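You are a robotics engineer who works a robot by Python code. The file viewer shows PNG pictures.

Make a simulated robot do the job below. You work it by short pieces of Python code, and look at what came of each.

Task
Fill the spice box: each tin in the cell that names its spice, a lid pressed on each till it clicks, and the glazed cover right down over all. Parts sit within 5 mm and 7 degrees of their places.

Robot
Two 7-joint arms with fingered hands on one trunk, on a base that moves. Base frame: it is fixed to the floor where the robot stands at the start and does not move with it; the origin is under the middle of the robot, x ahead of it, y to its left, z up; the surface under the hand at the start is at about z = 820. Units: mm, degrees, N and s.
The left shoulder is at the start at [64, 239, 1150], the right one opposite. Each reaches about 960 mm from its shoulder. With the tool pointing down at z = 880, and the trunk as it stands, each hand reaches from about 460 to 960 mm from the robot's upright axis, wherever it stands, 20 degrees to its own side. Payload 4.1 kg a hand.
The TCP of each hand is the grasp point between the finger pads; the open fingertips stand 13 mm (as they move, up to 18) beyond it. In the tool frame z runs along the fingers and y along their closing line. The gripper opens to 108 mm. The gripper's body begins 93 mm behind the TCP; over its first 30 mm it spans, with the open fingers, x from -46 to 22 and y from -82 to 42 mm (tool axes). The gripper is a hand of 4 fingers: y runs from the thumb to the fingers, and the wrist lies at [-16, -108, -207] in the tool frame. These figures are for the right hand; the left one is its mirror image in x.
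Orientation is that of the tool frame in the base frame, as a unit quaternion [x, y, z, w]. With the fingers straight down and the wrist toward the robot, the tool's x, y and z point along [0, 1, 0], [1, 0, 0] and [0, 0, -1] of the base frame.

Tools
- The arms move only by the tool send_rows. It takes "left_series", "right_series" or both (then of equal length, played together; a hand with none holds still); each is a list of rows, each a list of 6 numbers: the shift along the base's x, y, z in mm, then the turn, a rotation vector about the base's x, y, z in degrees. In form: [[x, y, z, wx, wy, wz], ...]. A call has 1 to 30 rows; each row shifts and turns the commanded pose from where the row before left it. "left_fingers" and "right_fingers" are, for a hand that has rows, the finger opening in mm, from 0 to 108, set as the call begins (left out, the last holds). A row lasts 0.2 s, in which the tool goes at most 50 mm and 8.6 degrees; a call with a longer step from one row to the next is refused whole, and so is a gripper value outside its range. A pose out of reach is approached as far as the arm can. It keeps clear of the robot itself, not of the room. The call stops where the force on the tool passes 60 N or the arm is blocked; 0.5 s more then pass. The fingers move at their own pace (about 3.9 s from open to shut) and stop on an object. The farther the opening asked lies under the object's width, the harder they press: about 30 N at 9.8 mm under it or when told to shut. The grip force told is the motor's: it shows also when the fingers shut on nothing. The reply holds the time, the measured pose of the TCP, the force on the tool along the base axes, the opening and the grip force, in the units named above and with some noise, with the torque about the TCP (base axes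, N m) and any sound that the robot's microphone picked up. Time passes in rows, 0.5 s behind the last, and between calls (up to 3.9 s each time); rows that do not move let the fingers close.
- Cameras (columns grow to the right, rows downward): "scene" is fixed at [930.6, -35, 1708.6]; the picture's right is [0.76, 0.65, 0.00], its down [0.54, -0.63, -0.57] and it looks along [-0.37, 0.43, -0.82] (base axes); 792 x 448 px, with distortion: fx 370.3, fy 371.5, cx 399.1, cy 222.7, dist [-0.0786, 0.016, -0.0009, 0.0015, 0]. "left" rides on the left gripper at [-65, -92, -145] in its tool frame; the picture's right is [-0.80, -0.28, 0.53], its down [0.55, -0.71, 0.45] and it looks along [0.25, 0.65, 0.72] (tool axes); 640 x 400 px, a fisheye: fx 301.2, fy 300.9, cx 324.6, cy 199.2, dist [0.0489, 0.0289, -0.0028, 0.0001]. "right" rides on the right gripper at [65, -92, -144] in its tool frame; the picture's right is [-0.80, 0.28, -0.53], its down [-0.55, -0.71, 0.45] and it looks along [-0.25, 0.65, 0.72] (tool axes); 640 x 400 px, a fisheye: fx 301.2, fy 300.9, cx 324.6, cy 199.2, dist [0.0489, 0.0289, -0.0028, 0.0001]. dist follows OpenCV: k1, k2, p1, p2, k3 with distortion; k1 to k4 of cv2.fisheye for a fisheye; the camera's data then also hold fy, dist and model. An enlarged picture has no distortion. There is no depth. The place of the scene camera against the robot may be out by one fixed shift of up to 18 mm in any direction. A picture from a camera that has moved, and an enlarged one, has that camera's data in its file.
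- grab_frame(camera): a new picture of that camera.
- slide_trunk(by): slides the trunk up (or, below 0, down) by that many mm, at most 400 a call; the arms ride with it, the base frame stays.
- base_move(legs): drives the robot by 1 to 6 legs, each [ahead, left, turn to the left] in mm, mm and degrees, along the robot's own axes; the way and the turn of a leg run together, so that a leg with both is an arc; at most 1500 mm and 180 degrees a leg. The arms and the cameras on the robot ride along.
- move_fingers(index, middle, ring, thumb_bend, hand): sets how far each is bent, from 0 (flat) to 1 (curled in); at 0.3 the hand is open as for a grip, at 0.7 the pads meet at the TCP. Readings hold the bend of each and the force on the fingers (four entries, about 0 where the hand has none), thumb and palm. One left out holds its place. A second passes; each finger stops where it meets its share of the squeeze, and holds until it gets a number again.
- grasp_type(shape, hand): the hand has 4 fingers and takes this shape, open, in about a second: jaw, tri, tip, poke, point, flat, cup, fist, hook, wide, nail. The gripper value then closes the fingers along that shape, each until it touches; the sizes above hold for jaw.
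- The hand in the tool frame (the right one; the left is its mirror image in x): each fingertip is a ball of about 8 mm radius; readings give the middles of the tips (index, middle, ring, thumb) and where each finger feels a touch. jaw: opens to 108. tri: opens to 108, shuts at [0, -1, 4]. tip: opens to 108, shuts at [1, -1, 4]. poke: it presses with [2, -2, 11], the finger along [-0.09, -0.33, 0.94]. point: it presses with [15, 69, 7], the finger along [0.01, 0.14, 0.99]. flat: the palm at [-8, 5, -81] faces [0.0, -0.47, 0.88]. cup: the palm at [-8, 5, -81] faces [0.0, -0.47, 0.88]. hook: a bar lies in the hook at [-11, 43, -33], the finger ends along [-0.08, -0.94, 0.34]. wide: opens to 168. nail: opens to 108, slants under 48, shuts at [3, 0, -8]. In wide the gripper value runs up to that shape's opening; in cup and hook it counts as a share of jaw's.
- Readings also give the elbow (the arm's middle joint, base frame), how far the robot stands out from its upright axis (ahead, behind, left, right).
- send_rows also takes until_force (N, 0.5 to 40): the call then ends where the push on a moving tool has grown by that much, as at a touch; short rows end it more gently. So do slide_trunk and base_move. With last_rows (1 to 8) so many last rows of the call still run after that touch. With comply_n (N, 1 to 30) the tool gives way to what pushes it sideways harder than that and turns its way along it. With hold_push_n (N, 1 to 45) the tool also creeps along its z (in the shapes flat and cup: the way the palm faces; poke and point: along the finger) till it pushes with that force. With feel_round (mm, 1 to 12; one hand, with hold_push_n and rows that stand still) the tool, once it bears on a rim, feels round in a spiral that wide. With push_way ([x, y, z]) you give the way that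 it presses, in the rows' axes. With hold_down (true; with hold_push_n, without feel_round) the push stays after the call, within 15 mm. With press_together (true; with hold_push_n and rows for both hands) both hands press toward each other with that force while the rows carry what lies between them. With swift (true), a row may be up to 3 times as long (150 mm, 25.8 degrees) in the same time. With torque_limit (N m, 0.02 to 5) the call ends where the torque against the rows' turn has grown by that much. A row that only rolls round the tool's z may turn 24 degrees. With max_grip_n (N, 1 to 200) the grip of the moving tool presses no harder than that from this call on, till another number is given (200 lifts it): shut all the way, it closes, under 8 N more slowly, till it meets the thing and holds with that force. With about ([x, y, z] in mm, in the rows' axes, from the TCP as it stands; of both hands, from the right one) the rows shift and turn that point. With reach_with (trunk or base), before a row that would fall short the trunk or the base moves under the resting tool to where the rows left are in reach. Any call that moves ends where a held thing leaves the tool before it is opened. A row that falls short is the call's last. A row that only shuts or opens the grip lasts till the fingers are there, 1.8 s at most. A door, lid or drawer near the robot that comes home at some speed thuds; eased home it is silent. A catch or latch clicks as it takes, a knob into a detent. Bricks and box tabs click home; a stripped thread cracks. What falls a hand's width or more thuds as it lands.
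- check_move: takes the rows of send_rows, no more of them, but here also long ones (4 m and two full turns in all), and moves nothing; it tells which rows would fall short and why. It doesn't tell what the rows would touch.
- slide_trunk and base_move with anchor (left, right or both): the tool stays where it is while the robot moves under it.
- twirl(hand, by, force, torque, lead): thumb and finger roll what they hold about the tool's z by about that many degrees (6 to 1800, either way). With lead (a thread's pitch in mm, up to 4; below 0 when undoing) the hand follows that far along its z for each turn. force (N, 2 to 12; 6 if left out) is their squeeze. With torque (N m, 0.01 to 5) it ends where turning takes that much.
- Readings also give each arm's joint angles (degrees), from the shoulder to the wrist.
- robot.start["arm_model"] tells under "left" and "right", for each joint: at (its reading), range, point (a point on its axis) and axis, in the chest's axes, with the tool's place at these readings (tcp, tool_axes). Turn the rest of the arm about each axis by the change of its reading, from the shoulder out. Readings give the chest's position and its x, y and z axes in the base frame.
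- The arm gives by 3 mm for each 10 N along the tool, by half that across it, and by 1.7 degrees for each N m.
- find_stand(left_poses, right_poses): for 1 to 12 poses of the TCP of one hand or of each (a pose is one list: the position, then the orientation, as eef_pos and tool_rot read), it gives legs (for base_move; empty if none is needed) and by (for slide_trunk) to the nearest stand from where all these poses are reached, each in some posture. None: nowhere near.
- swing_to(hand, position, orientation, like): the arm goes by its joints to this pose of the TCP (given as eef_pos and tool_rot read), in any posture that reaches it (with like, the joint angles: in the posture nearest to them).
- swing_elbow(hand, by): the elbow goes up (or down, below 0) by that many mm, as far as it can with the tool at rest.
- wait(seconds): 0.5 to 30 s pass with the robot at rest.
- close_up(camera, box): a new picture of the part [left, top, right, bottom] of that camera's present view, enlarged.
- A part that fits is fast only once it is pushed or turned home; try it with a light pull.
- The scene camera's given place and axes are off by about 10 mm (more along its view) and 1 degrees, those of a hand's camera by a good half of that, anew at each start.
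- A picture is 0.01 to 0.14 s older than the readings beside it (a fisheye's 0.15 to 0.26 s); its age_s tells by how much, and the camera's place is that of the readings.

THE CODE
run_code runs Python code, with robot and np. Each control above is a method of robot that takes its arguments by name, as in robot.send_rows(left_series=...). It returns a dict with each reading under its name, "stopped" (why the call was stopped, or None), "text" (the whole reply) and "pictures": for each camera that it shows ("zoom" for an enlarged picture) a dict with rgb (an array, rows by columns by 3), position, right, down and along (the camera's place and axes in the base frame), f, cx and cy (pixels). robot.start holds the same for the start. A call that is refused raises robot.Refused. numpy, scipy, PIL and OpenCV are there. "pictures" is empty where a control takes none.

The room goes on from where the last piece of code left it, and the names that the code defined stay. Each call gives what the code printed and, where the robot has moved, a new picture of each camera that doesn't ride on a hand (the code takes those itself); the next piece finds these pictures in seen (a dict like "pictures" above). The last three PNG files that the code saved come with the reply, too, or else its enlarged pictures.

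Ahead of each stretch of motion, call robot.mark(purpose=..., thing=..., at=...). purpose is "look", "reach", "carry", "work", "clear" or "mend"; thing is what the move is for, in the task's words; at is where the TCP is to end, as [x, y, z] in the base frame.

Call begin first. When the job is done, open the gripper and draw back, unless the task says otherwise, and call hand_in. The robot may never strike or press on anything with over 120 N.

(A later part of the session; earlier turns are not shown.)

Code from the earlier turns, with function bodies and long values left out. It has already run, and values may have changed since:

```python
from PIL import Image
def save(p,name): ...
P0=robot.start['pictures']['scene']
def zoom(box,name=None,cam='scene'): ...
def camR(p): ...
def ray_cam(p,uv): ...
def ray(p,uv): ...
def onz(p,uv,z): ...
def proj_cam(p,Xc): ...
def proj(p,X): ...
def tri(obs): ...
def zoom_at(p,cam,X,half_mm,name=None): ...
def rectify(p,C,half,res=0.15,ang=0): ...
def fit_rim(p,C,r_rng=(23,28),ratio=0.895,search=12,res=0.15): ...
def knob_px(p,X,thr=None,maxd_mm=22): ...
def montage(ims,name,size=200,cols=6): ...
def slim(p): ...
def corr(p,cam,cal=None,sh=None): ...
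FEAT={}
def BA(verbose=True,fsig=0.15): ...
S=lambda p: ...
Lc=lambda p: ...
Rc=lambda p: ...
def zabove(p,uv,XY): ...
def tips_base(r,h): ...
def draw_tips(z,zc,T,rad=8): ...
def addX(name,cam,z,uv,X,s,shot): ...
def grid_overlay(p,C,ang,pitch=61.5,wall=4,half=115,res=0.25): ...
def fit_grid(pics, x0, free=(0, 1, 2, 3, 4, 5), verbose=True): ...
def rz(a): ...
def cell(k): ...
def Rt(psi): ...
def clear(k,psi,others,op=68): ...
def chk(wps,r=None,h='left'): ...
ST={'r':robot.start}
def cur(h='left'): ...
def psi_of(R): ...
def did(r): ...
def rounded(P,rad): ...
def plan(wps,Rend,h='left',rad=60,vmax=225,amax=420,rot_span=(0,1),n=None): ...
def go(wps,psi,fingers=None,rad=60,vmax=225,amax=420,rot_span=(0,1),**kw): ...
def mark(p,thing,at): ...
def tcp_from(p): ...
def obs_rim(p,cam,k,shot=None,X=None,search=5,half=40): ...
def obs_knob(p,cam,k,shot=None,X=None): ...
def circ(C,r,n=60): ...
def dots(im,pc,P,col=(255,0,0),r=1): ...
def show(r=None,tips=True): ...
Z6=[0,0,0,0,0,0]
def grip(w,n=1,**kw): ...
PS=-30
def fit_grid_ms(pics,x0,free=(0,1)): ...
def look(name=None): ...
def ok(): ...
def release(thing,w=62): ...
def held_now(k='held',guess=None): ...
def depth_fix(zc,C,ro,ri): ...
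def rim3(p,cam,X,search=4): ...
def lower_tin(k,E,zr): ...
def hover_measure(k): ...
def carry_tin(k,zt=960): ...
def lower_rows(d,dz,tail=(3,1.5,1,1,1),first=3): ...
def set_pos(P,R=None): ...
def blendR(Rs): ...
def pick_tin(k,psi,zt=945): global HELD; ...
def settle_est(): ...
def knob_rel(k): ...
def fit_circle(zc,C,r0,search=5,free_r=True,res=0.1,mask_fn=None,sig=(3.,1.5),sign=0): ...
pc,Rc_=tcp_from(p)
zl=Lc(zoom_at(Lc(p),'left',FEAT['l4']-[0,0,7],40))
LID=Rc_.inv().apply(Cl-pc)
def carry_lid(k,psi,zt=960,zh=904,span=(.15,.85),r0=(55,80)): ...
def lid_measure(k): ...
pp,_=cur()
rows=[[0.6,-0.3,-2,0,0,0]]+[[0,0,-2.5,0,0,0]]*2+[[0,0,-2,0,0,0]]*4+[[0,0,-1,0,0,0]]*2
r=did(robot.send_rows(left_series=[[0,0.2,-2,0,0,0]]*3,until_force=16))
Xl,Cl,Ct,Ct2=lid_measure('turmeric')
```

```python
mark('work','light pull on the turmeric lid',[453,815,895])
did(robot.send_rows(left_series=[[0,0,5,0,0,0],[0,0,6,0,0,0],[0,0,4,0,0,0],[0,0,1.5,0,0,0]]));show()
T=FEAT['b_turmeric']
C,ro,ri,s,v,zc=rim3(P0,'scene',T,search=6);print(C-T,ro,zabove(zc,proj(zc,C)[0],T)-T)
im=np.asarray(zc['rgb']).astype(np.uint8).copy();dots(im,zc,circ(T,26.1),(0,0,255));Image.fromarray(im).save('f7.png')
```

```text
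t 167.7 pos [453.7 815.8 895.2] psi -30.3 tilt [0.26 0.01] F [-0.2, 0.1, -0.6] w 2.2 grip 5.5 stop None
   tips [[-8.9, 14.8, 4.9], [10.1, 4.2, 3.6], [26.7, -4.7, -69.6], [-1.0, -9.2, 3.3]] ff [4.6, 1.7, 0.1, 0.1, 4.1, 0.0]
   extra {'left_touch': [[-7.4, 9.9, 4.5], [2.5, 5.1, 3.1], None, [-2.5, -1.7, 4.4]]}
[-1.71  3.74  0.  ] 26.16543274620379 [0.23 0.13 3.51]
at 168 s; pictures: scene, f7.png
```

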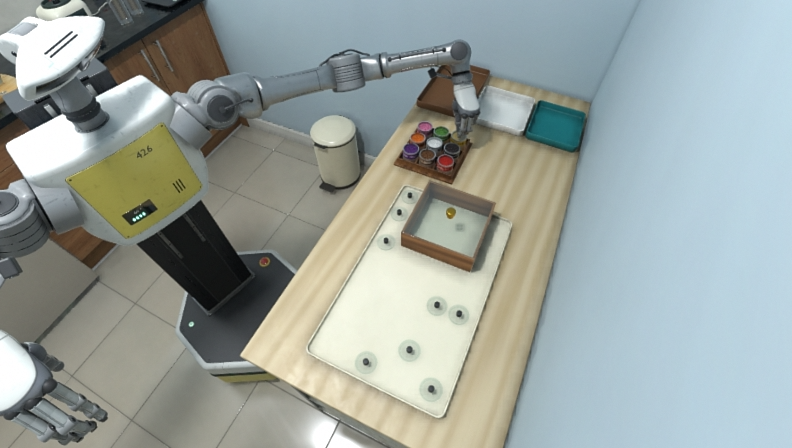

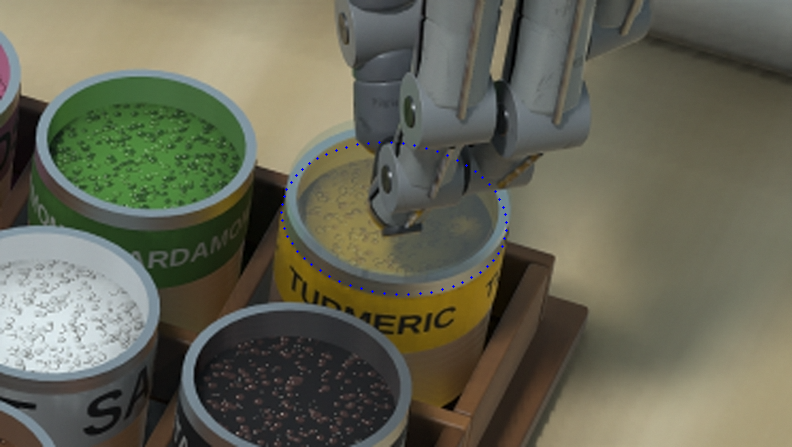

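```python
did(robot.send_rows(left_series=[[0,0,-2.5,0,0,0],[0,0,-1.7,0,0,0]]));show(tips=False)
KOFF=np.array([-1.0,2.5,0])
def settle_est(psi=PS):
    p=look();set_pos((cur()[0]+tcp_from(p)[0])/2,blendR([cur()[1],tcp_from(p)[1],Rt(psi),Rt(psi)]))
def lid_in_hand(k):
    global LID
    p=look();pc,Rc_=tcp_from(p)
    X=pc+Rc_.apply([-2,4.5,15.3]);zl=Lc(zoom_at(Lc(p),'left',X,40))
    Cl,rl,s,v=fit_circle(zl,X,26.0,search=7,sign=1);LID=Rc_.inv().apply(Cl-pc);print('  lid in hand',LID,'r %.2f s %.2f'%(rl,s),'z',Cl[2])
    im=np.asarray(zl['rgb']).astype(np.uint8).copy();dots(im,zl,circ(Cl,rl));dots(im,zl,circ(Cl,6.5,30),(0,255,0));dots(im,zl,circ(Cl+[0,0,13.4],6.5,30),(0,255,0))
    montage([im,v],'pick.png',420,2)
def pick_lid(k,psi,zt=955,via=None,span=(.1,.85),rad=None):
    pp,_=cur();K=FEAT[k];g=np.r_[K[:2]-Rt(psi).apply(KOFF)[:2],862]
    mark('reach','lid',[g[0],g[1],845])
    go([[pp[0],pp[1],zt]]+(via or [])+[[g[0],g[1],zt],g],psi,rad=rad or [(min(45,zt-pp[2]-10),80)]+[80]*len(via or [])+[(80,55)],rot_span=span);show(tips=False);ok()
    p=look();pc,Rc_=tcp_from(p);zt_=(pc[2]+cur()[0][2])/2;X=K-[0,0,7]+[0,0,pc[2]-zt_]
    zl=Lc(zoom_at(Lc(p),'left',X,40));Cl,rl,s,v=fit_circle(zl,X,26.1,search=5,sign=1)
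    d=(Cl-pc)[:2]-Rt(psi).apply(KOFF)[:2];d2=g[:2]-cur()[0][:2];print('  corr cam',d,'read',d2,'r %.2f'%rl)
    if np.abs(d-d2).max()>4: save(zl,'pick.png');raise RuntimeError('disagree')
    d=0.7*d+0.15*d2
    did(robot.send_rows(left_series=lower_rows(d,zt_-841,tail=(2.5,1.5,1.2,1),first=4.5),until_force=2));show(tips=False)
    if cur()[0][2]>848.5: raise RuntimeError('too high')
    grip(0,max_grip_n=8);show();ok()
    lid_in_hand(k);settle_est(psi)
release('lid',26);settle_est()
pick_lid('l6',-15)
C,ro,ri,s,v,zc=rim3(P0,'scene',FEAT['b_turmeric'],search=6);print(C-FEAT['b_turmeric'],ro);save(zc,'f7.png')
```

```text
t 168.3 pos [452.8 816.5 893.1] psi -30.3 tilt [ 0.16 -0.04] F [-0.8, 0.2, -0.7] w 2.1 grip 5.3 stop None
   extra {'left_touch': [[-6.7, 9.6, 5.4], [2.9, 4.3, 3.2], None, [-2.4, -2.3, 4.0]]}
t 169.8 pos [454.3 815.  891.3] psi -30.3 tilt [0.26 0.01] F [0.9, 0.0, 0.4] w 26.5 grip 0.1 stop None
   extra {'left_mean force': [0.24, 0.37, -0.08], 'right_mean force': [0.1, -0.02, 0.02]}
t 174.9 pos [799.1 323.3 865. ] psi -15.0 tilt [-0.16  0.02] F [-0.4, -0.1, 0.3] w 25.8 grip 0.0 stop None
  corr cam [2.41 1.16] read [ 1.   -1.96] r 26.22
t 176.7 pos [801.5 323.3 845.7] psi -15.0 tilt [-0.16  0.02] F [0.1, -0.3, 1.3] w 25.7 grip 0.0 stop stopped in row 6 (left hand): the force on the tool changed by as much as was asked; the commanded pose now lies on the row's line, as far along as the tool got
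   extra {'left_touch': [None, [14.4, 19.6, 13.5], None, None], 'stopped in row 6 (left hand)': "the force on the tool changed by as much as was asked; the commanded pose now lies on the row's line, as far along as the tool got"}
t 178.4 pos [801.4 323.4 845.4] psi -15.0 tilt [-0.16  0.02] F [0.5, 0.2, 0.4] w 8.5 grip 5.6 stop None
   tips [[-9.4, 11.7, 3.6], [8.7, 3.9, 3.8], [26.6, -8.0, -64.6], [-0.4, -13.5, 2.3]] ff [2.4, 0.9, 0.0, 0.0, 2.8, 0.0]
   extra {'left_mean force': [0.15, 0.03, 0.76], 'left_touch': [[-5.7, 5.7, 3.6], [3.4, 2.1, 2.8], None, [-2.6, -5.9, 2.9]], 'right_mean force': [-0.01, 0.04, 0.05]}
  lid in hand [-2.09  1.67 15.31] r 26.23 s 1.30 z 829.6439556494392
[ 0.35 -1.28  0.  ] 26.0229052935765
at 178 s; pictures: scene, pick.png, f7.png
```

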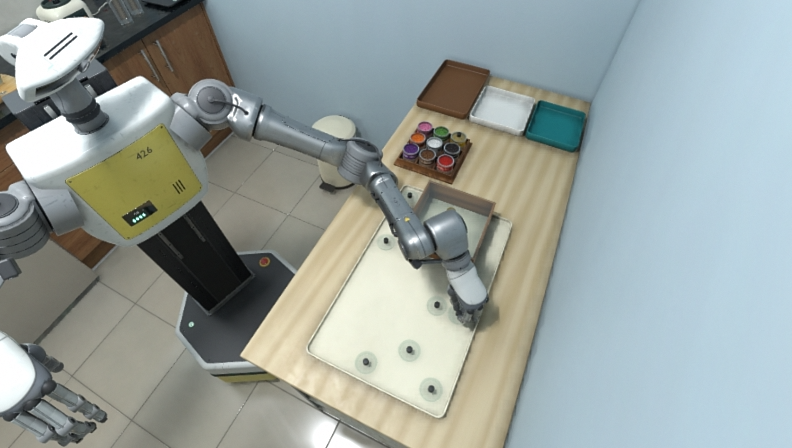

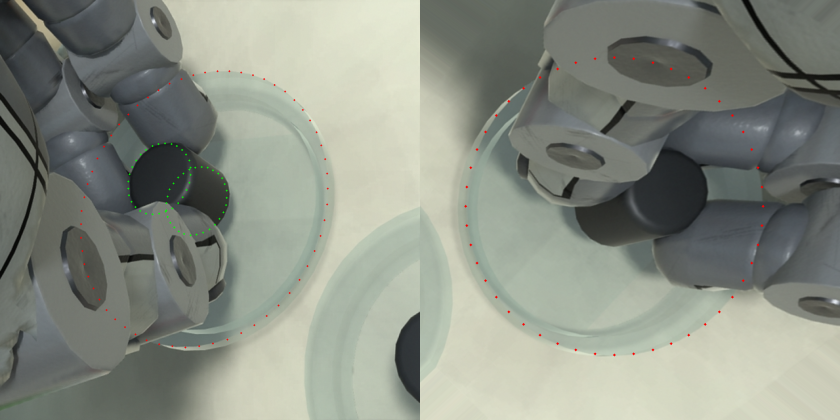

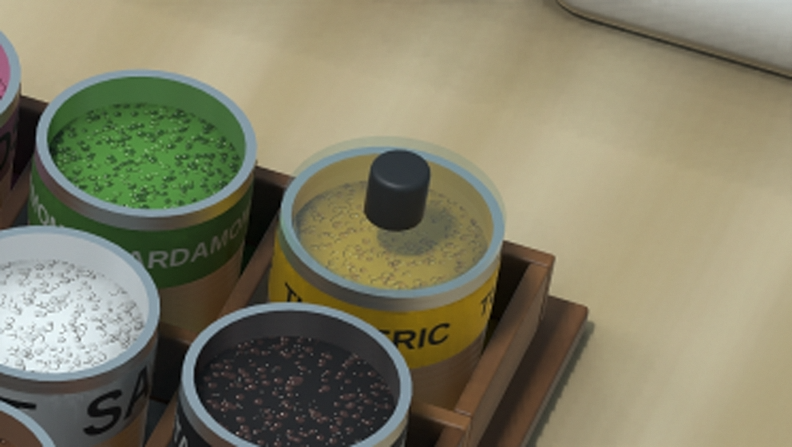

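```python
def check_lid(k):
    T=FEAT['b_'+k];C,ro,ri,s,v,zc=rim3(P0,'scene',T,search=5)
    im=np.asarray(zc['rgb']).astype(np.uint8).copy();dots(im,zc,circ(C+[0,0,3],26.1));dots(im,zc,circ(C+[0,0,3],6.5,20),(0,255,0));dots(im,zc,circ(C+[0,0,16.4],6.5,20),(0,255,0))
    print('  ',k,'rim shift',(C-T)[:2],'from cell',C[:2]-cell(k))
    return im[:,172:619]
im=check_lid('turmeric');Image.fromarray(im).save('chk.png')
carry_lid('cardamom',0,zt=962)
Xl,Cl,Ct,Ct2=lid_measure('cardamom')
```

```text
turmeric rim shift [ 0.35 -1.27] from cell [ 1.08 -1.71]
t 183.8 pos [394.9 797.  902.6] psi -0.2 tilt [0.16 0.16] F [-0.5, -0.2, 0.3] w 2.6 grip 3.9 stop None
   tips [[-10.4, 10.4, 5.8], [9.4, -0.4, 2.2], [27.9, -5.7, -67.9], [0.8, -13.1, 3.0]] ff [3.3, 0.4, 0.1, 0.1, 2.9, 0.1]
   extra {'left_touch': [[-7.1, 6.1, 3.6], [3.4, 0.2, 3.0], None, [-1.9, -6.3, 3.0]]}
  cam tcp [393.83 796.39 902.79] tin seen [-0.39 -0.74  0.  ] depth-fixed [-0.21 -0.63 -0.33] r 25.97 23.39
  lid pred [395.52 794.3  887.48] lid fit - pred [-1.31 -0.56  0.  ] r 26.08 s 1.75
  err(pred) [ 0.46 -0.04] err(fit) [-0.85 -0.6 ] err(read) [ 1.16 -0.13]
at 184 s; pictures: scene, chk.png, m1.png
```

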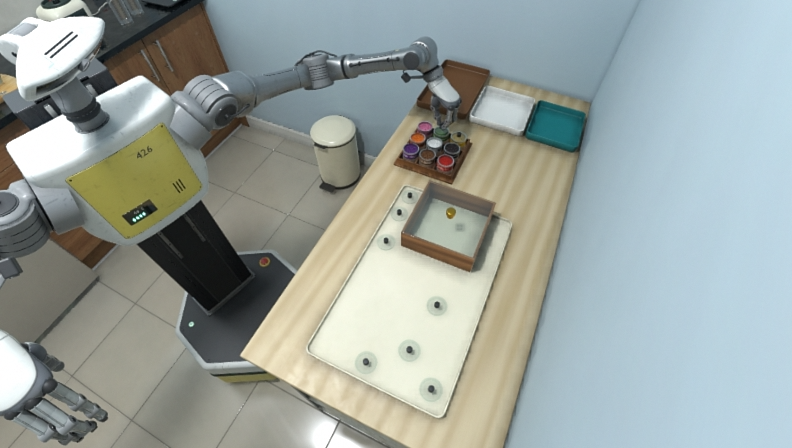

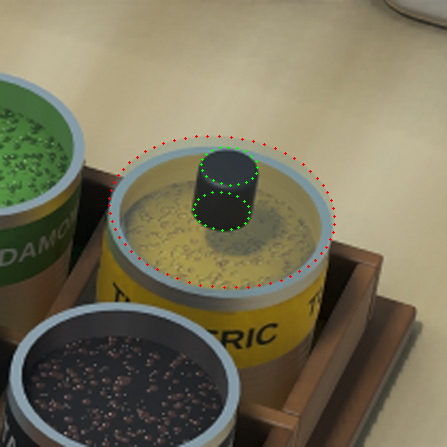

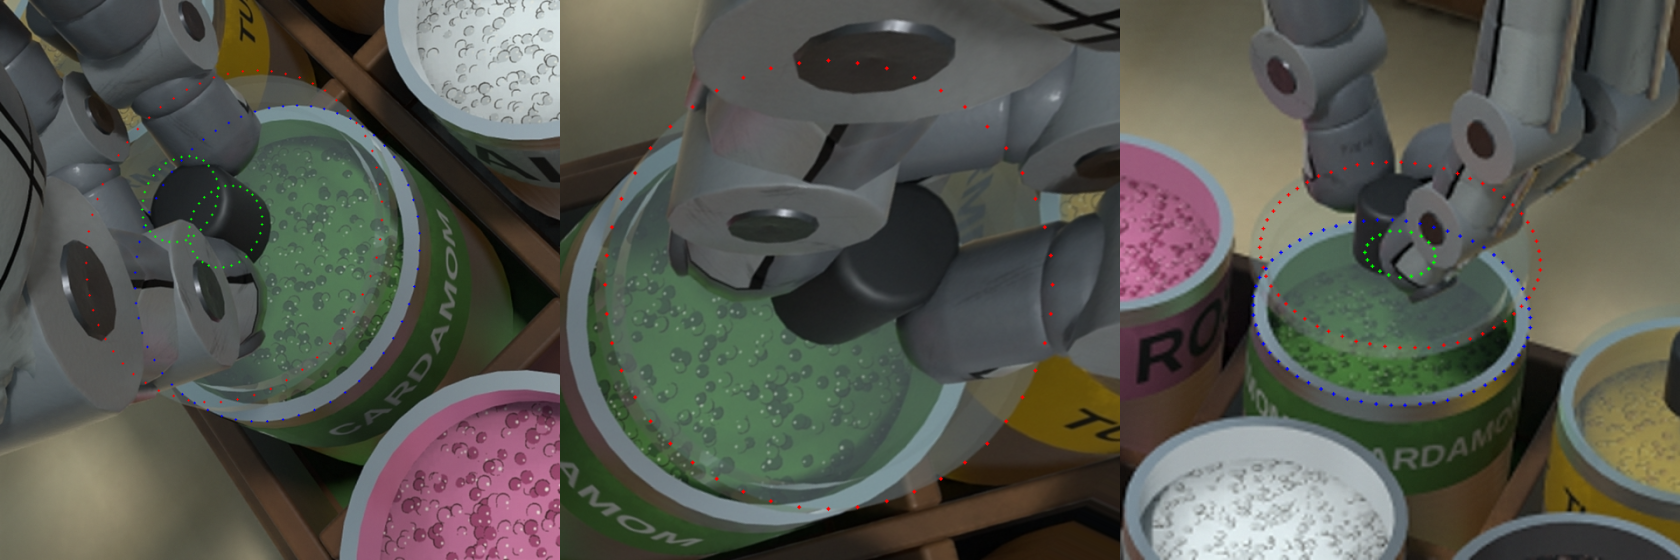

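```python
def press_lid(k,e,ztop,extra=15):
    pp,_=cur();mark('work','press lid on the '+k+' tin',[pp[0]-e[0],pp[1]-e[1],891])
    dz=ztop-876.5;n=max(2,int(round((dz-2)/3)))
    rows=[[-e[0],-e[1],-2,0,0,0]]+[[0,0,-(dz-2)/n,0,0,0]]*n+[[0,0,-extra*f,0,0,0] for f in (.2,.26,.26,.18,.1)]+[Z6]+[[0,0,(extra-2)/2,0,0,0]]*2
    rows=[[round(float(a),3) for a in r] for r in rows]
    r=did(robot.send_rows(left_series=rows));show()
    return r.get('heard')
h=press_lid('cardamom',np.array([-0.8,-0.55]),887.6);print(h)
if h and 'snap' in h:
    release('lid',26);settle_est(0)
    pick_lid('l5',-10)
    Image.fromarray(check_lid('cardamom')).save('chk.png')
    carry_lid('rose',0,zt=962)
    Xl,Cl,Ct,Ct2=lid_measure('rose')
else: lid_measure('cardamom')
```

```text
t 186.7 pos [396.  799.1 890.8] psi 0.2 tilt [-0.08 -0.08] F [-0.1, 0.1, 0.8] w 1.8 grip 5.7 stop None
   tips [[-10.4, 10.4, 5.8], [9.8, -0.9, 1.9], [28.0, -5.8, -69.4], [0.0, -12.1, 2.7]] ff [7.2, 0.6, 0.0, 0.0, 6.4, 0.0]
   extra {'left_touch': [[-6.8, 7.6, 6.1], [4.4, -1.6, 2.0], None, [-1.3, -5.7, 3.9]], 'heard': 'snap'}
snap
t 188.1 pos [396.  799.2 890.6] psi 0.2 tilt [-0.16 -0.  ] F [0.6, -0.8, 0.4] w 26.0 grip 0.1 stop None
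   extra {'left_mean force': [0.13, -0.02, 0.85], 'right_mean force': [0.02, 0.08, -0.17]}
t 192.6 pos [743.2 302.4 862.6] psi -10.0 tilt [0.09 0.07] F [0.5, 0.5, 0.1] w 26.1 grip 0.1 stop None
  corr cam [1.98 5.01] read [0.92 2.61] r 26.14
t 194.4 pos [744.7 306.6 844.8] psi -9.9 tilt [ 0.07 -0.09] F [0.2, -0.5, 0.2] w 26.4 grip 0.1 stop stopped in row 7 (left hand): the force on the tool changed by as much as was asked; the commanded pose now lies on the row's line, as far along as the tool got
   extra {'left_touch': [[-14.0, 20.8, 13.1], None, None, None], 'stopped in row 7 (left hand)': "the force on the tool changed by as much as was asked; the commanded pose now lies on the row's line, as far along as the tool got"}
t 196.9 pos [745.1 307.1 844.9] psi -9.9 tilt [0.09 0.07] F [0.3, -0.3, 2.1] w 6.8 grip 4.4 stop None
   tips [[-9.0, 11.8, 4.5], [9.9, 3.0, 3.4], [27.5, -6.0, -67.7], [0.3, -13.4, 3.1]] ff [2.6, 0.1, 0.0, 0.0, 1.5, 0.1]
   extra {'left_mean force': [0.22, -0.05, 0.61], 'left_touch': [[-7.2, 10.0, 6.8], None, None, [-2.9, -5.9, 3.1]], 'right_mean force': [-0.11, 0.08, 0.03]}
  lid in hand [-2.98  2.   15.3 ] r 26.11 s 1.35 z 829.3410666102338
   cardamom rim shift [-0.33 -0.99] from cell [-0.59 -1.31]
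t 201.6 pos [335.8 786.2 901.9] psi -0.0 tilt [-0.16 -0.16] F [0.5, 0.1, -0.4] w 2.6 grip 3.4 stop None
   tips [[-9.8, 11.7, 5.3], [10.4, -1.8, 3.4], [27.4, -5.2, -68.8], [0.3, -11.8, 3.0]] ff [3.7, 0.0, 0.1, 0.0, 3.7, 0.0]
   extra {'left_touch': [[-8.4, 6.6, 4.2], None, None, [-2.3, -5.6, 3.2]]}
  cam tcp [335.94 783.68 902.57] tin seen [ 0.05 -1.48  0.  ] depth-fixed [ 0.25 -1.36 -0.38] r 25.96 23.39
  lid pred [337.9  780.62 887.28] lid fit - pred [-2.04 -0.65  0.  ] r 26.07 s 1.55
  err(pred) [0.83 2.02] err(fit) [-1.21  1.37] err(read) [0.73 3.09]
at 202 s; pictures: scene, pick.png, chk.png, m1.png
```

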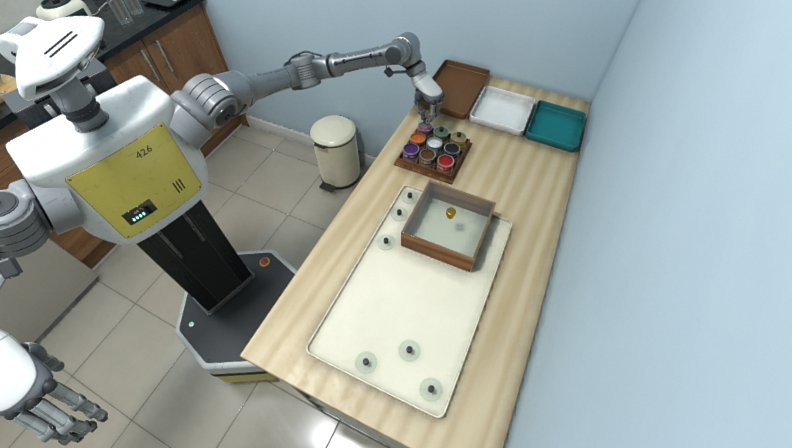

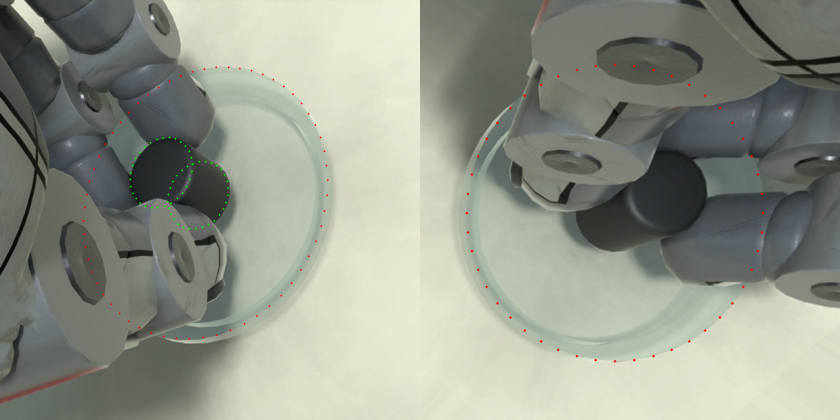

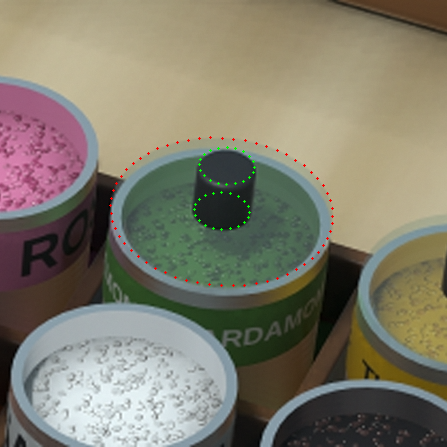

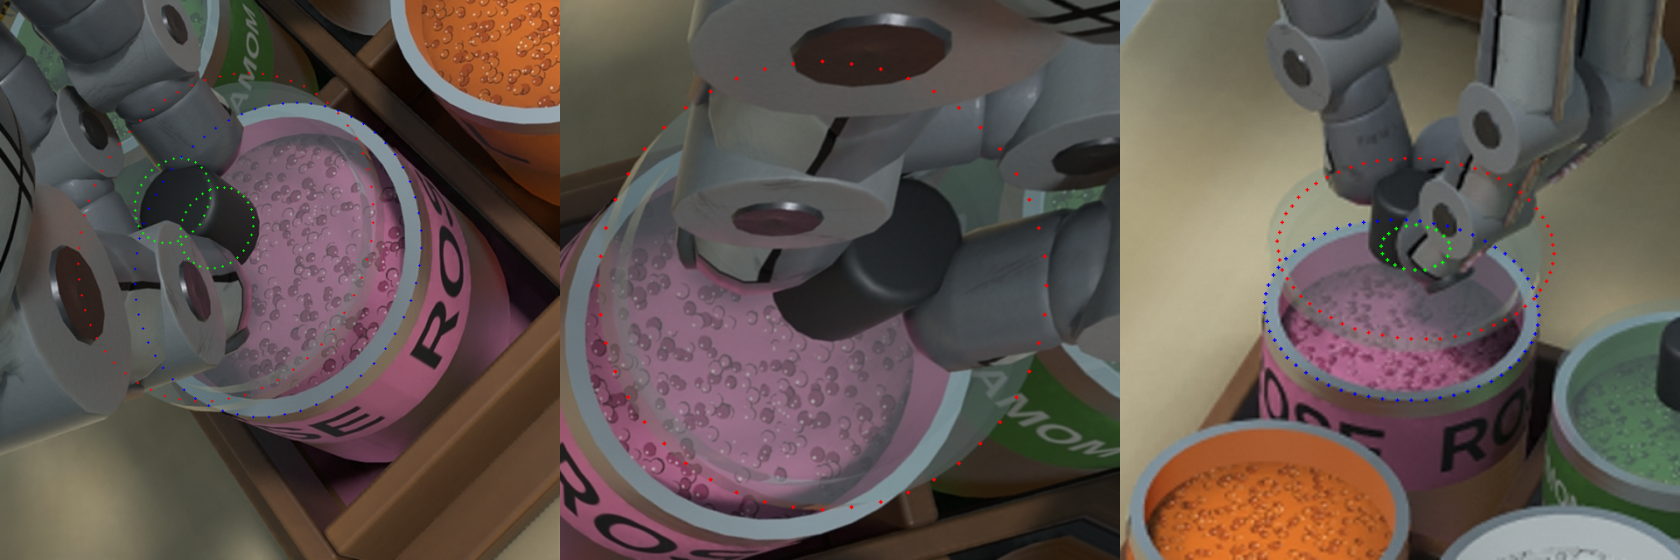

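```python
import inspect
print(chk([(np.r_[FEAT['l9'][:2],950],-15),(np.r_[FEAT['l9'][:2],840],-15)],ST['r'])['text'][:200])
def pick_lid(k,psi,zt=955,via=None,span=(.1,.85),rad=None):
    pp,_=cur();K=FEAT[k];g=np.r_[K[:2]-Rt(psi).apply(KOFF)[:2]+PBIAS,862]
    mark('reach','lid',[g[0],g[1],845])
    go([[pp[0],pp[1],zt]]+(via or [])+[[g[0],g[1],zt],g],psi,rad=rad or [(min(45,zt-pp[2]-10),80)]+[80]*len(via or [])+[(80,55)],rot_span=span);show(tips=False);ok()
    pinch_lid(k,psi)
def pinch_lid(k,psi):
    K=FEAT[k];g=K[:2]-Rt(psi).apply(KOFF)[:2]
    p=look();pc,Rc_=tcp_from(p);zt_=(pc[2]+cur()[0][2])/2;X=K-[0,0,7]+[0,0,pc[2]-zt_]
    zl=Lc(zoom_at(Lc(p),'left',X,40));Cl,rl,s,v=fit_circle(zl,X,26.1,search=5,sign=1)
    d=(Cl-pc)[:2]-Rt(psi).apply(KOFF)[:2];d2=g[:2]-cur()[0][:2];print('  corr cam',d,'read',d2,'r %.2f'%rl)
    if np.abs(d-d2).max()>4.5: save(zl,'pick.png');raise RuntimeError('disagree')
    d=0.7*d+0.15*d2
    did(robot.send_rows(left_series=lower_rows(d,zt_-841,tail=(2.5,1.5,1.2,1),first=4.5),until_force=2));show(tips=False)
    if cur()[0][2]>848.5: raise RuntimeError('too high')
    grip(0,max_grip_n=10);show();ok()
    lid_in_hand(k);settle_est(psi)
    if ST['r']['left_finger forces'][4]<1.2: raise RuntimeError('weak grip')
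PBIAS=np.array([1.,1.]);KOFF=np.array([-0.5,3.5,0])
h=press_lid('rose',np.array([-0.9,1.4]),887.2);print(h)
if h and 'snap' in h:
    release('lid',26);settle_est(0)
    pick_lid('l9',-15)
    Image.fromarray(check_lid('rose')).save('chk.png')
    carry_lid('mustard',0,zt=962)
    Xl,Cl,Ct,Ct2=lid_measure('mustard')
else: lid_measure('rose')
```

```text
every row is in reach
left fingertips at the last pose, as now bent (base frame): [[864.0, 123.0, 837.0], [857.0, 145.0, 839.0], [857.0, 162.0, 911.0], [844.0, 138.0, 839.0]]
t 205.2 pos [335.6 784.  891.3] psi 0.0 tilt [ 0.   -0.16] F [-0.1, 0.6, 0.6] w 1.7 grip 3.5 stop None
   tips [[-9.8, 11.7, 5.3], [9.8, -0.1, 1.6], [27.5, -5.2, -67.4], [0.3, -11.8, 3.0]] ff [4.5, 0.0, 0.0, 0.0, 4.5, 0.1]
   extra {'left_touch': [[-8.1, 5.9, 4.3], None, None, [-1.9, -5.8, 3.2]], 'heard': 'snap'}
snap
t 206.8 pos [335.6 783.8 891. ] psi -0.0 tilt [-0.16 -0.16] F [0.8, 0.7, -0.2] w 25.9 grip 0.0 stop None
   extra {'left_mean force': [-0.01, 0.2, 0.31], 'right_mean force': [-0.07, 0.07, 0.15]}
t 212.9 pos [855.4 139.7 861.3] psi -15.3 tilt [0.41 0.03] F [0.8, 0.5, 0.5] w 25.7 grip 0.1 stop None
  corr cam [-0.63  0.07] read [-2.65 -2.35] r 26.15
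t 214.8 pos [853.9 140.2 845.3] psi -15.3 tilt [0.5 0.1] F [1.6, 0.0, 1.8] w 25.7 grip 0.0 stop stopped in row 7 (left hand): the force on the tool changed by as much as was asked; the commanded pose now lies on the row's line, as far along as the tool got
   extra {'left_touch': [[-12.5, 20.5, 12.5], None, None, None], 'stopped in row 7 (left hand)': "the force on the tool changed by as much as was asked; the commanded pose now lies on the row's line, as far along as the tool got"}
t 216.7 pos [853.9 140.3 845.2] psi -15.3 tilt [0.43 0.19] F [0.2, 0.8, 0.1] w 7.4 grip 9.8 stop None
   tips [[-10.1, 11.1, 4.1], [10.1, 1.9, 2.2], [27.0, -7.2, -65.9], [-1.6, -11.8, 1.7]] ff [5.4, 1.1, 0.0, 0.0, 6.0, 0.1]
   extra {'left_mean force': [0.07, 0.17, 0.84], 'left_touch': [[-6.4, 5.9, 3.6], [3.0, 1.1, 1.6], None, [-1.8, -5.8, 2.2]], 'right_mean force': [-0.17, 0.01, -0.04]}
  lid in hand [-1.87  1.69 15.29] r 26.23 s 1.38 z 828.9544078384712
   rose rim shift [-0.51 -1.  ] from cell [-0.36 -0.39]
t 222.4 pos [469.5 753.6 903. ] psi -0.0 tilt [0.08 0.08] F [-0.3, 0.1, -0.4] w 1.4 grip 9.8 stop None
   tips [[-9.4, 9.4, 5.1], [10.5, -1.7, 1.9], [27.2, -4.4, -71.3], [-0.4, -12.3, 2.5]] ff [8.8, 2.3, 0.0, 0.0, 8.7, 0.1]
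   extra {'left_touch': [[-6.5, 5.7, 5.3], [4.0, -0.6, 1.3], None, [-1.1, -6.5, 2.5]]}
  cam tcp [469.9  752.07 904.6 ] tin seen [ 1.26 -0.32  0.  ] depth-fixed [ 1.06 -0.45  0.38] r 26.08 23.49
  lid pred [471.62 750.23 889.32] lid fit - pred [-2.5  -1.03  0.  ] r 25.81 s 1.77
  err(pred) [ 0.65 -0.96] err(fit) [-1.86 -1.99] err(read) [1.5  0.25]
at 222 s; pictures: scene, pick.png, chk.png, m1.png
```

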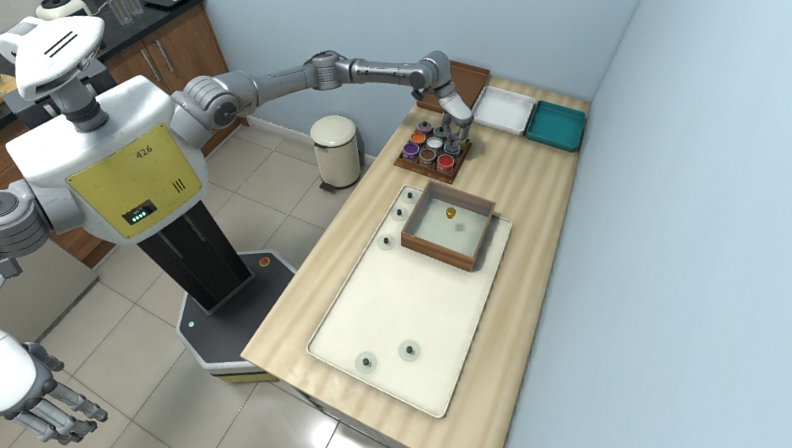

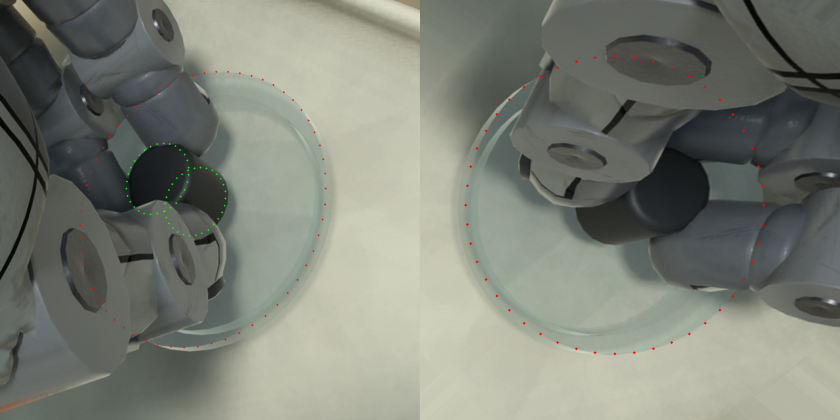

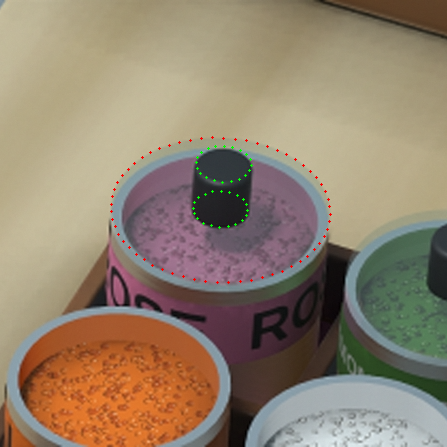

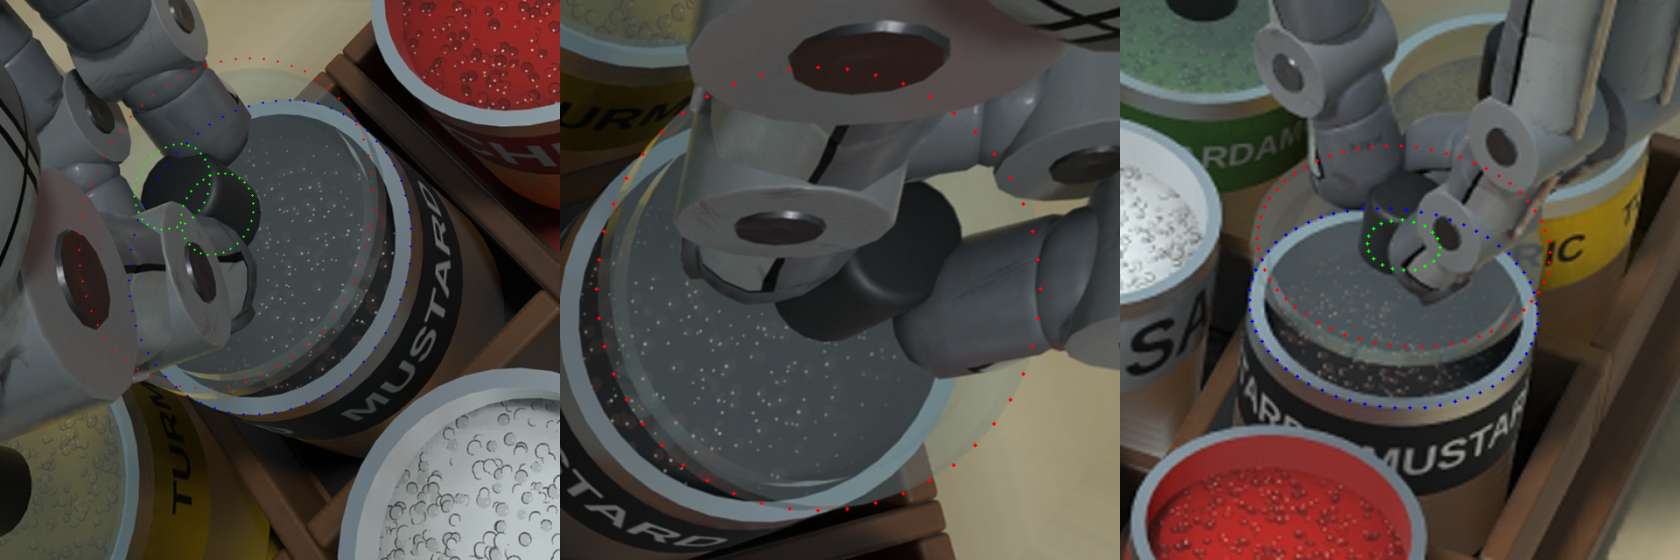

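```python
_lih=lid_in_hand
def lid_in_hand(k):
    global LID
    _lih(k);LID=LID+np.array([-0.5,-1.2,0])   # the knob settles by this much once lifted
h=press_lid('mustard',np.array([-0.8,-1.4]),888.6);print(h)
if h and 'snap' in h:
    release('lid',26);settle_est(0)
    pick_lid('l7',-10)
    Image.fromarray(check_lid('mustard')).save('chk.png')
    carry_lid('salt',0,zt=958)
    Xl,Cl,Ct,Ct2=lid_measure('salt')
else: lid_measure('mustard')
```

```text
t 225.3 pos [469.5 756.4 890.5] psi -0.0 tilt [-0.08 -0.08] F [0.0, 0.1, -0.2] w 2.3 grip 10.2 stop None
   tips [[-10.1, 9.9, 4.1], [10.5, -1.7, 1.9], [27.2, -4.4, -71.3], [-0.4, -12.3, 2.5]] ff [6.9, 2.0, 0.1, 0.0, 7.5, 0.0]
   extra {'left_touch': [[-7.7, 6.9, 4.4], [4.1, -2.6, 1.2], None, [-1.3, -6.1, 2.8]], 'heard': 'snap'}
snap
t 226.9 pos [469.3 756.3 890.5] psi -0.0 tilt [-0.08 -0.08] F [0.3, 0.2, 0.1] w 27.3 grip 0.1 stop None
   extra {'left_mean force': [0.08, 0.05, 0.01], 'right_mean force': [0.03, 0.38, 0.17]}
t 232.3 pos [762.7 175.5 861.2] psi -9.7 tilt [0.09 0.07] F [0.6, 0.7, 0.5] w 27.2 grip 0.2 stop None
  corr cam [-0.14  1.14] read [-1.73 -1.9 ] r 26.14
t 233.9 pos [763.2 174.8 843.9] psi -9.7 tilt [0.09 0.07] F [0.1, 0.3, 0.0] w 26.8 grip 0.0 stop stopped in row 6 (left hand): the force on the tool changed by as much as was asked; the commanded pose now lies on the row's line, as far along as the tool got
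   extra {'stopped in row 6 (left hand)': "the force on the tool changed by as much as was asked; the commanded pose now lies on the row's line, as far along as the tool got"}
t 235.8 pos [763.1 174.1 845.4] psi -9.7 tilt [ 0.16 -0.01] F [-1.1, 0.5, 1.4] w 1.9 grip 7.2 stop None
   tips [[-10.3, 7.8, 5.2], [7.9, 7.4, 4.3], [27.1, -6.8, -65.4], [0.1, -13.0, 3.7]] ff [6.0, 2.5, 0.1, 0.0, 7.2, 0.0]
   extra {'left_mean force': [-0.11, -0.21, 0.98], 'left_touch': [[-6.4, 6.2, 6.9], [5.0, 3.5, 3.6], None, [-0.9, -6.4, 3.2]], 'right_mean force': [0.03, -0.06, -0.13]}
  lid in hand [-0.07  0.52 15.28] r 26.00 s 1.29 z 830.8147390914944
   mustard rim shift [ 1.51 -1.39] from cell [ 0.75 -2.37]
t 241.3 pos [412.  736.  902.5] psi -0.3 tilt [0.08 0.24] F [0.1, -0.6, -0.7] w 2.7 grip 7.1 stop None
   tips [[-10.7, 9.4, 5.4], [7.9, 7.4, 4.3], [26.6, -4.5, -71.0], [0.1, -11.7, 2.7]] ff [6.8, 3.7, 0.0, 0.0, 6.5, 0.1]
   extra {'left_touch': [[-6.4, 4.6, 4.7], [4.0, 4.4, 4.2], None, [-0.5, -7.7, 3.9]]}
  cam tcp [411.3  735.28 901.47] tin seen [-0.19 -1.69  0.  ] depth-fixed [ 0.44 -1.28 -1.18] r 25.83 23.28
  lid pred [410.63 734.76 886.19] lid fit - pred [ 0.65 -0.84  0.  ] r 25.97 s 1.59
  err(pred) [0.3  0.71] err(fit) [ 0.96 -0.12] err(read) [ 0.83 -0.24]
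at 241 s; pictures: scene, pick.png, chk.png, m1.png
```

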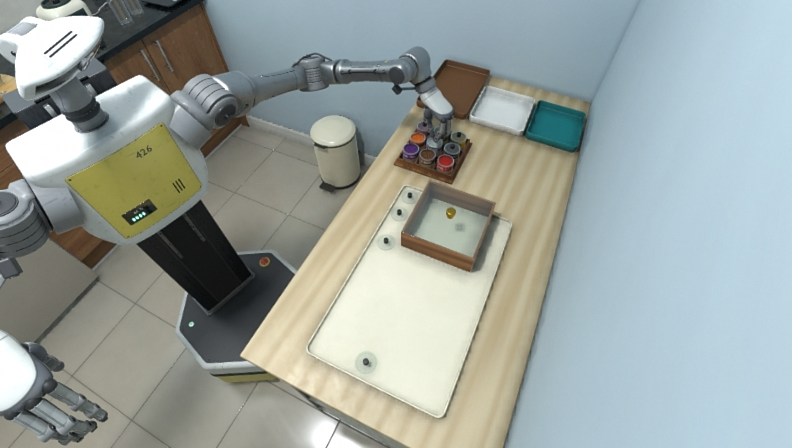

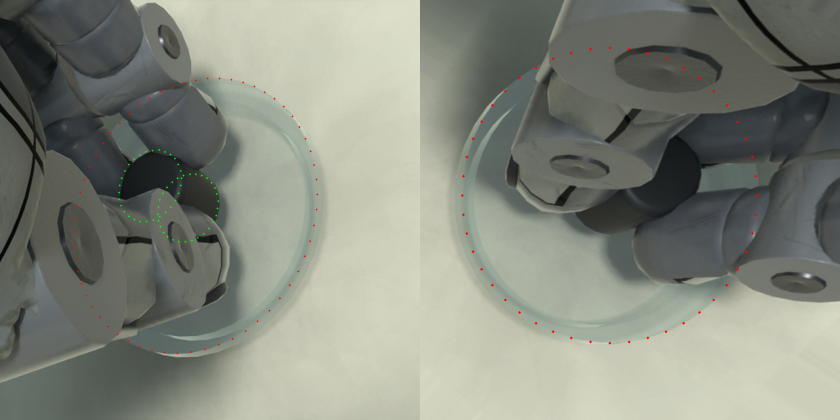

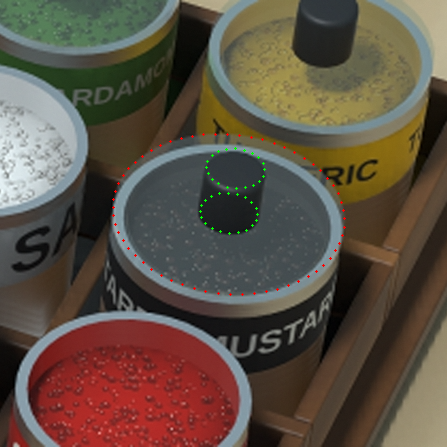

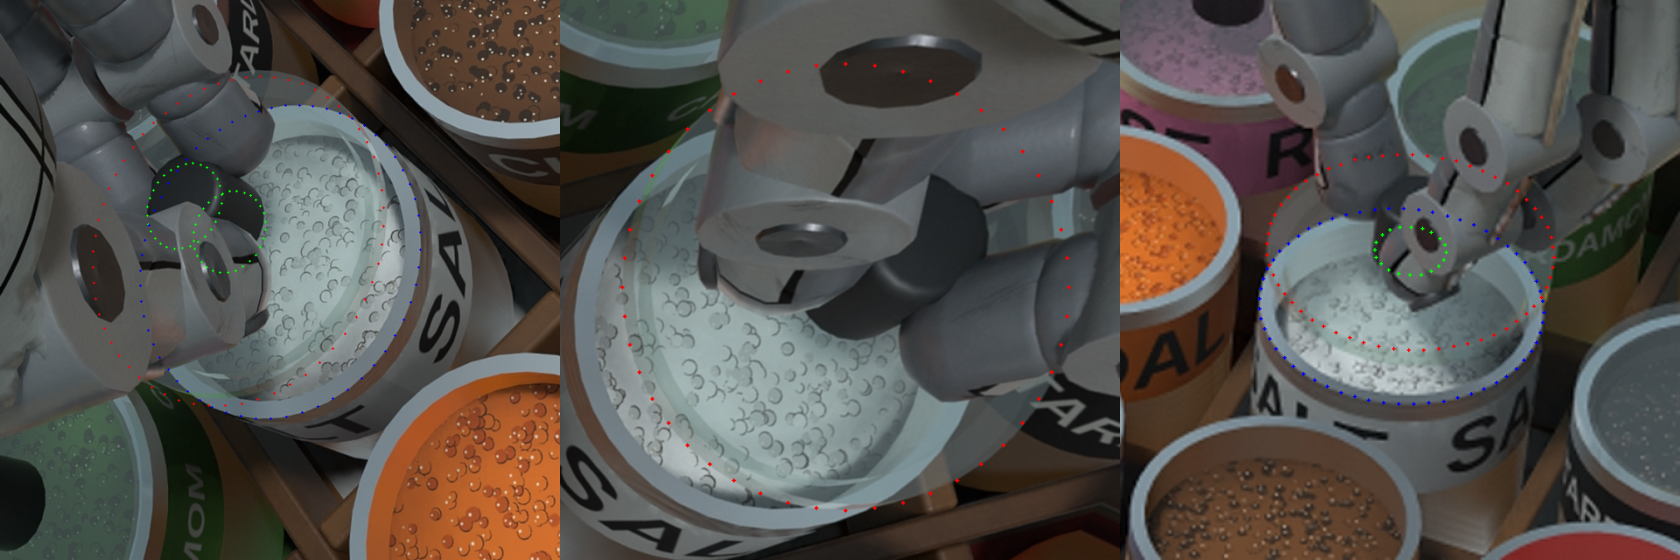

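```python
h=press_lid('salt',np.array([0.2,0.1]),887.2);print(h)
if h and 'snap' in h:
    release('lid',26);settle_est(0)
    pick_lid('l8',0,zt=945)
    Image.fromarray(check_lid('salt')).save('chk.png')
    for ps in (80,95):
        c=chk([(np.r_[FEAT['l8'][:2],945],0),(np.r_[cell('dal'),945],50),(np.r_[cell('dal'),876],50),(np.r_[cell('dal'),935],50),(np.r_[FEAT['l3'][:2],935],ps),(np.r_[FEAT['l3'][:2],841],ps),(np.r_[FEAT['l3'][:2],935],ps),(np.r_[cell('chilli'),935],ps),(np.r_[cell('chilli'),876],ps),(np.r_[FEAT['l2'][:2],935],ps),(np.r_[FEAT['l2'][:2],841],ps),(np.r_[cell('cumin'),876],ps),(np.r_[FEAT['l1'][:2],841],ps),(np.r_[cell('kokum'),876],ps)],ST['r']);print(ps,c['text'])
else: lid_measure('salt')
```

```text
t 244.2 pos [410.5 736.7 890.2] psi -0.2 tilt [0.32 0.16] F [0.6, 0.5, 0.0] w 2.8 grip 9.7 stop None
   tips [[-10.6, 8.5, 5.0], [10.5, 5.4, 3.1], [26.6, -4.5, -71.0], [0.1, -11.7, 2.7]] ff [8.2, 2.4, 0.1, 0.1, 8.2, 0.1]
   extra {'left_touch': [[-7.0, 4.3, 6.9], [5.1, 2.9, 2.9], None, [-1.0, -5.9, 3.0]], 'heard': 'snap'}
snap
t 245.8 pos [410.5 736.9 890. ] psi -0.2 tilt [0.24 0.24] F [0.2, -0.4, 0.6] w 28.1 grip 0.0 stop None
   extra {'left_mean force': [-0.03, -0.12, 0.38], 'right_mean force': [-0.12, -0.15, 0.26]}
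t 251.3 pos [702.2  90.1 861.1] psi -0.2 tilt [0. 0.] F [0.6, -0.4, -0.7] w 27.8 grip 0.0 stop None
  corr cam [1.38 1.47] read [-0.19 -3.16] r 26.12
Traceback (most recent call last):
  File "code44", line 4, in <module>
    pick_lid('l8',0,zt=945)
    ~~~~~~~~^^^^^^^^^^^^^^^
  File "code42", line 7, in pick_lid
    pinch_lid(k,psi)
    ~~~~~~~~~^^^^^^^
  File "code42", line 13, in pinch_lid
    if np.abs(d-d2).max()>4.5: save(zl,'pick.png');raise RuntimeError('disagree')
                                                   ^^^^^^^^^^^^^^^^^^^^^^^^^^^^^^
RuntimeError: disagree
at 251 s; pictures: scene, pick.png
```

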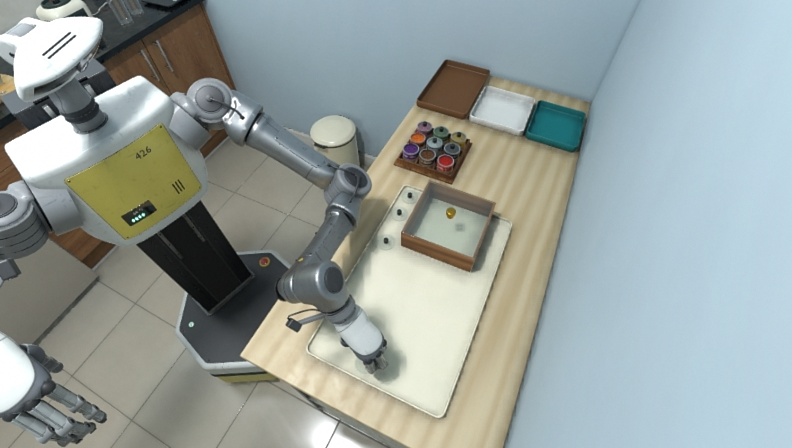

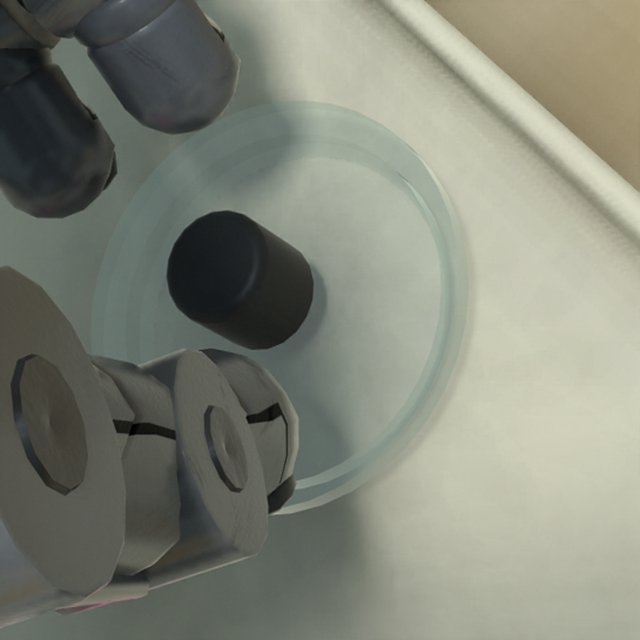

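```python
rel,v=knob_rel('l8');print(rel,rel[:2]-Rt(0).apply(KOFF)[:2])
def pinch_lid(k,psi):
    K=FEAT[k];g=K[:2]-Rt(psi).apply(KOFF)[:2]
    p=look();pc,Rc_=tcp_from(p);zt_=(pc[2]+cur()[0][2])/2;X=K-[0,0,7]+[0,0,pc[2]-zt_]
    zl=Lc(zoom_at(Lc(p),'left',X,40));Cl,rl,s,v=fit_circle(zl,X,26.1,search=5,sign=1)
    d=(Cl-pc)[:2]-Rt(psi).apply(KOFF)[:2];d2=g[:2]-cur()[0][:2];print('  corr cam',d,'read',d2,'r %.2f'%rl)
    if np.abs(d-d2).max()>6 or abs(rl-26.1)>0.5: save(zl,'pick.png');raise RuntimeError('disagree')
    d=0.7*d+0.15*d2
    did(robot.send_rows(left_series=lower_rows(d,zt_-841,tail=(2.5,1.5,1.2,1),first=4.5),until_force=2));show(tips=False)
    if cur()[0][2]>848.5: raise RuntimeError('too high')
    grip(0,max_grip_n=10);show();ok()
    lid_in_hand(k);settle_est(psi)
    if ST['r']['left_finger forces'][4]<1.2: raise RuntimeError('weak grip')
pinch_lid('l8',0)
Image.fromarray(check_lid('salt')).save('chk.png')
for ps in (80,95):
    c=chk([(np.r_[FEAT['l8'][:2],945],0),(np.r_[cell('dal'),945],50),(np.r_[cell('dal'),876],50),(np.r_[cell('dal'),935],50),(np.r_[FEAT['l3'][:2],935],ps),(np.r_[FEAT['l3'][:2],841],ps),(np.r_[FEAT['l3'][:2],935],ps),(np.r_[cell('chilli'),935],ps),(np.r_[cell('chilli'),876],ps),(np.r_[FEAT['l2'][:2],935],ps),(np.r_[FEAT['l2'][:2],841],ps),(np.r_[cell('cumin'),876],ps),(np.r_[FEAT['l1'][:2],841],ps),(np.r_[cell('kokum'),876],ps)],ST['r']);print(ps,c['text'])
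zh=S(zoom([305,290,425,385],'hand.png'))
```

```text
knob left l8 [705.16  89.33 836.85] d [-0.35  2.89]
[  4.45   1.25 -25.47] [0.95 1.75]
  corr cam [1.38 1.48] read [-0.19 -3.16] r 26.12
t 253.2 pos [703.2  88.8 845.6] psi -0.2 tilt [0. 0.] F [0.0, 0.2, -0.1] w 27.7 grip 0.0 stop stopped in row 7 (left hand): the force on the tool changed by as much as was asked; the commanded pose now lies on the row's line, as far along as the tool got
   extra {'stopped in row 7 (left hand)': "the force on the tool changed by as much as was asked; the commanded pose now lies on the row's line, as far along as the tool got"}
t 254.9 pos [702.2  88.9 845.4] psi -0.2 tilt [0. 0.] F [0.0, 0.2, 1.6] w 8.5 grip 7.2 stop None
   tips [[-8.2, 9.4, 3.5], [8.9, 4.4, 3.0], [27.4, -6.3, -64.5], [-0.3, -16.1, 2.4]] ff [3.2, 0.9, 0.1, 0.1, 3.0, 0.1]
   extra {'left_mean force': [0.1, -0.05, 0.47], 'left_touch': [[-5.6, 4.5, 6.2], [4.5, 1.0, 3.1], None, [-0.6, -8.4, 3.1]], 'right_mean force': [-0.09, 0.15, 0.31]}
  lid in hand [-1.28 -0.93 15.29] r 26.11 s 1.28 z 829.6045675136842
   salt rim shift [ 0.55 -0.55] from cell [-0.57 -1.37]
80 every row is in reach
left fingertips at the last pose, as now bent (base frame): [[380.0, 670.0, 872.0], [361.0, 668.0, 873.0], [342.0, 661.0, 940.0], [367.0, 648.0, 874.0]]
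95 every row is in reach
left fingertips at the last pose, as now bent (base frame): [[378.0, 673.0, 872.0], [360.0, 666.0, 873.0], [343.0, 654.0, 940.0], [371.0, 648.0, 874.0]]
at 255 s; pictures: scene, pick.png, chk.png, hand.png
```

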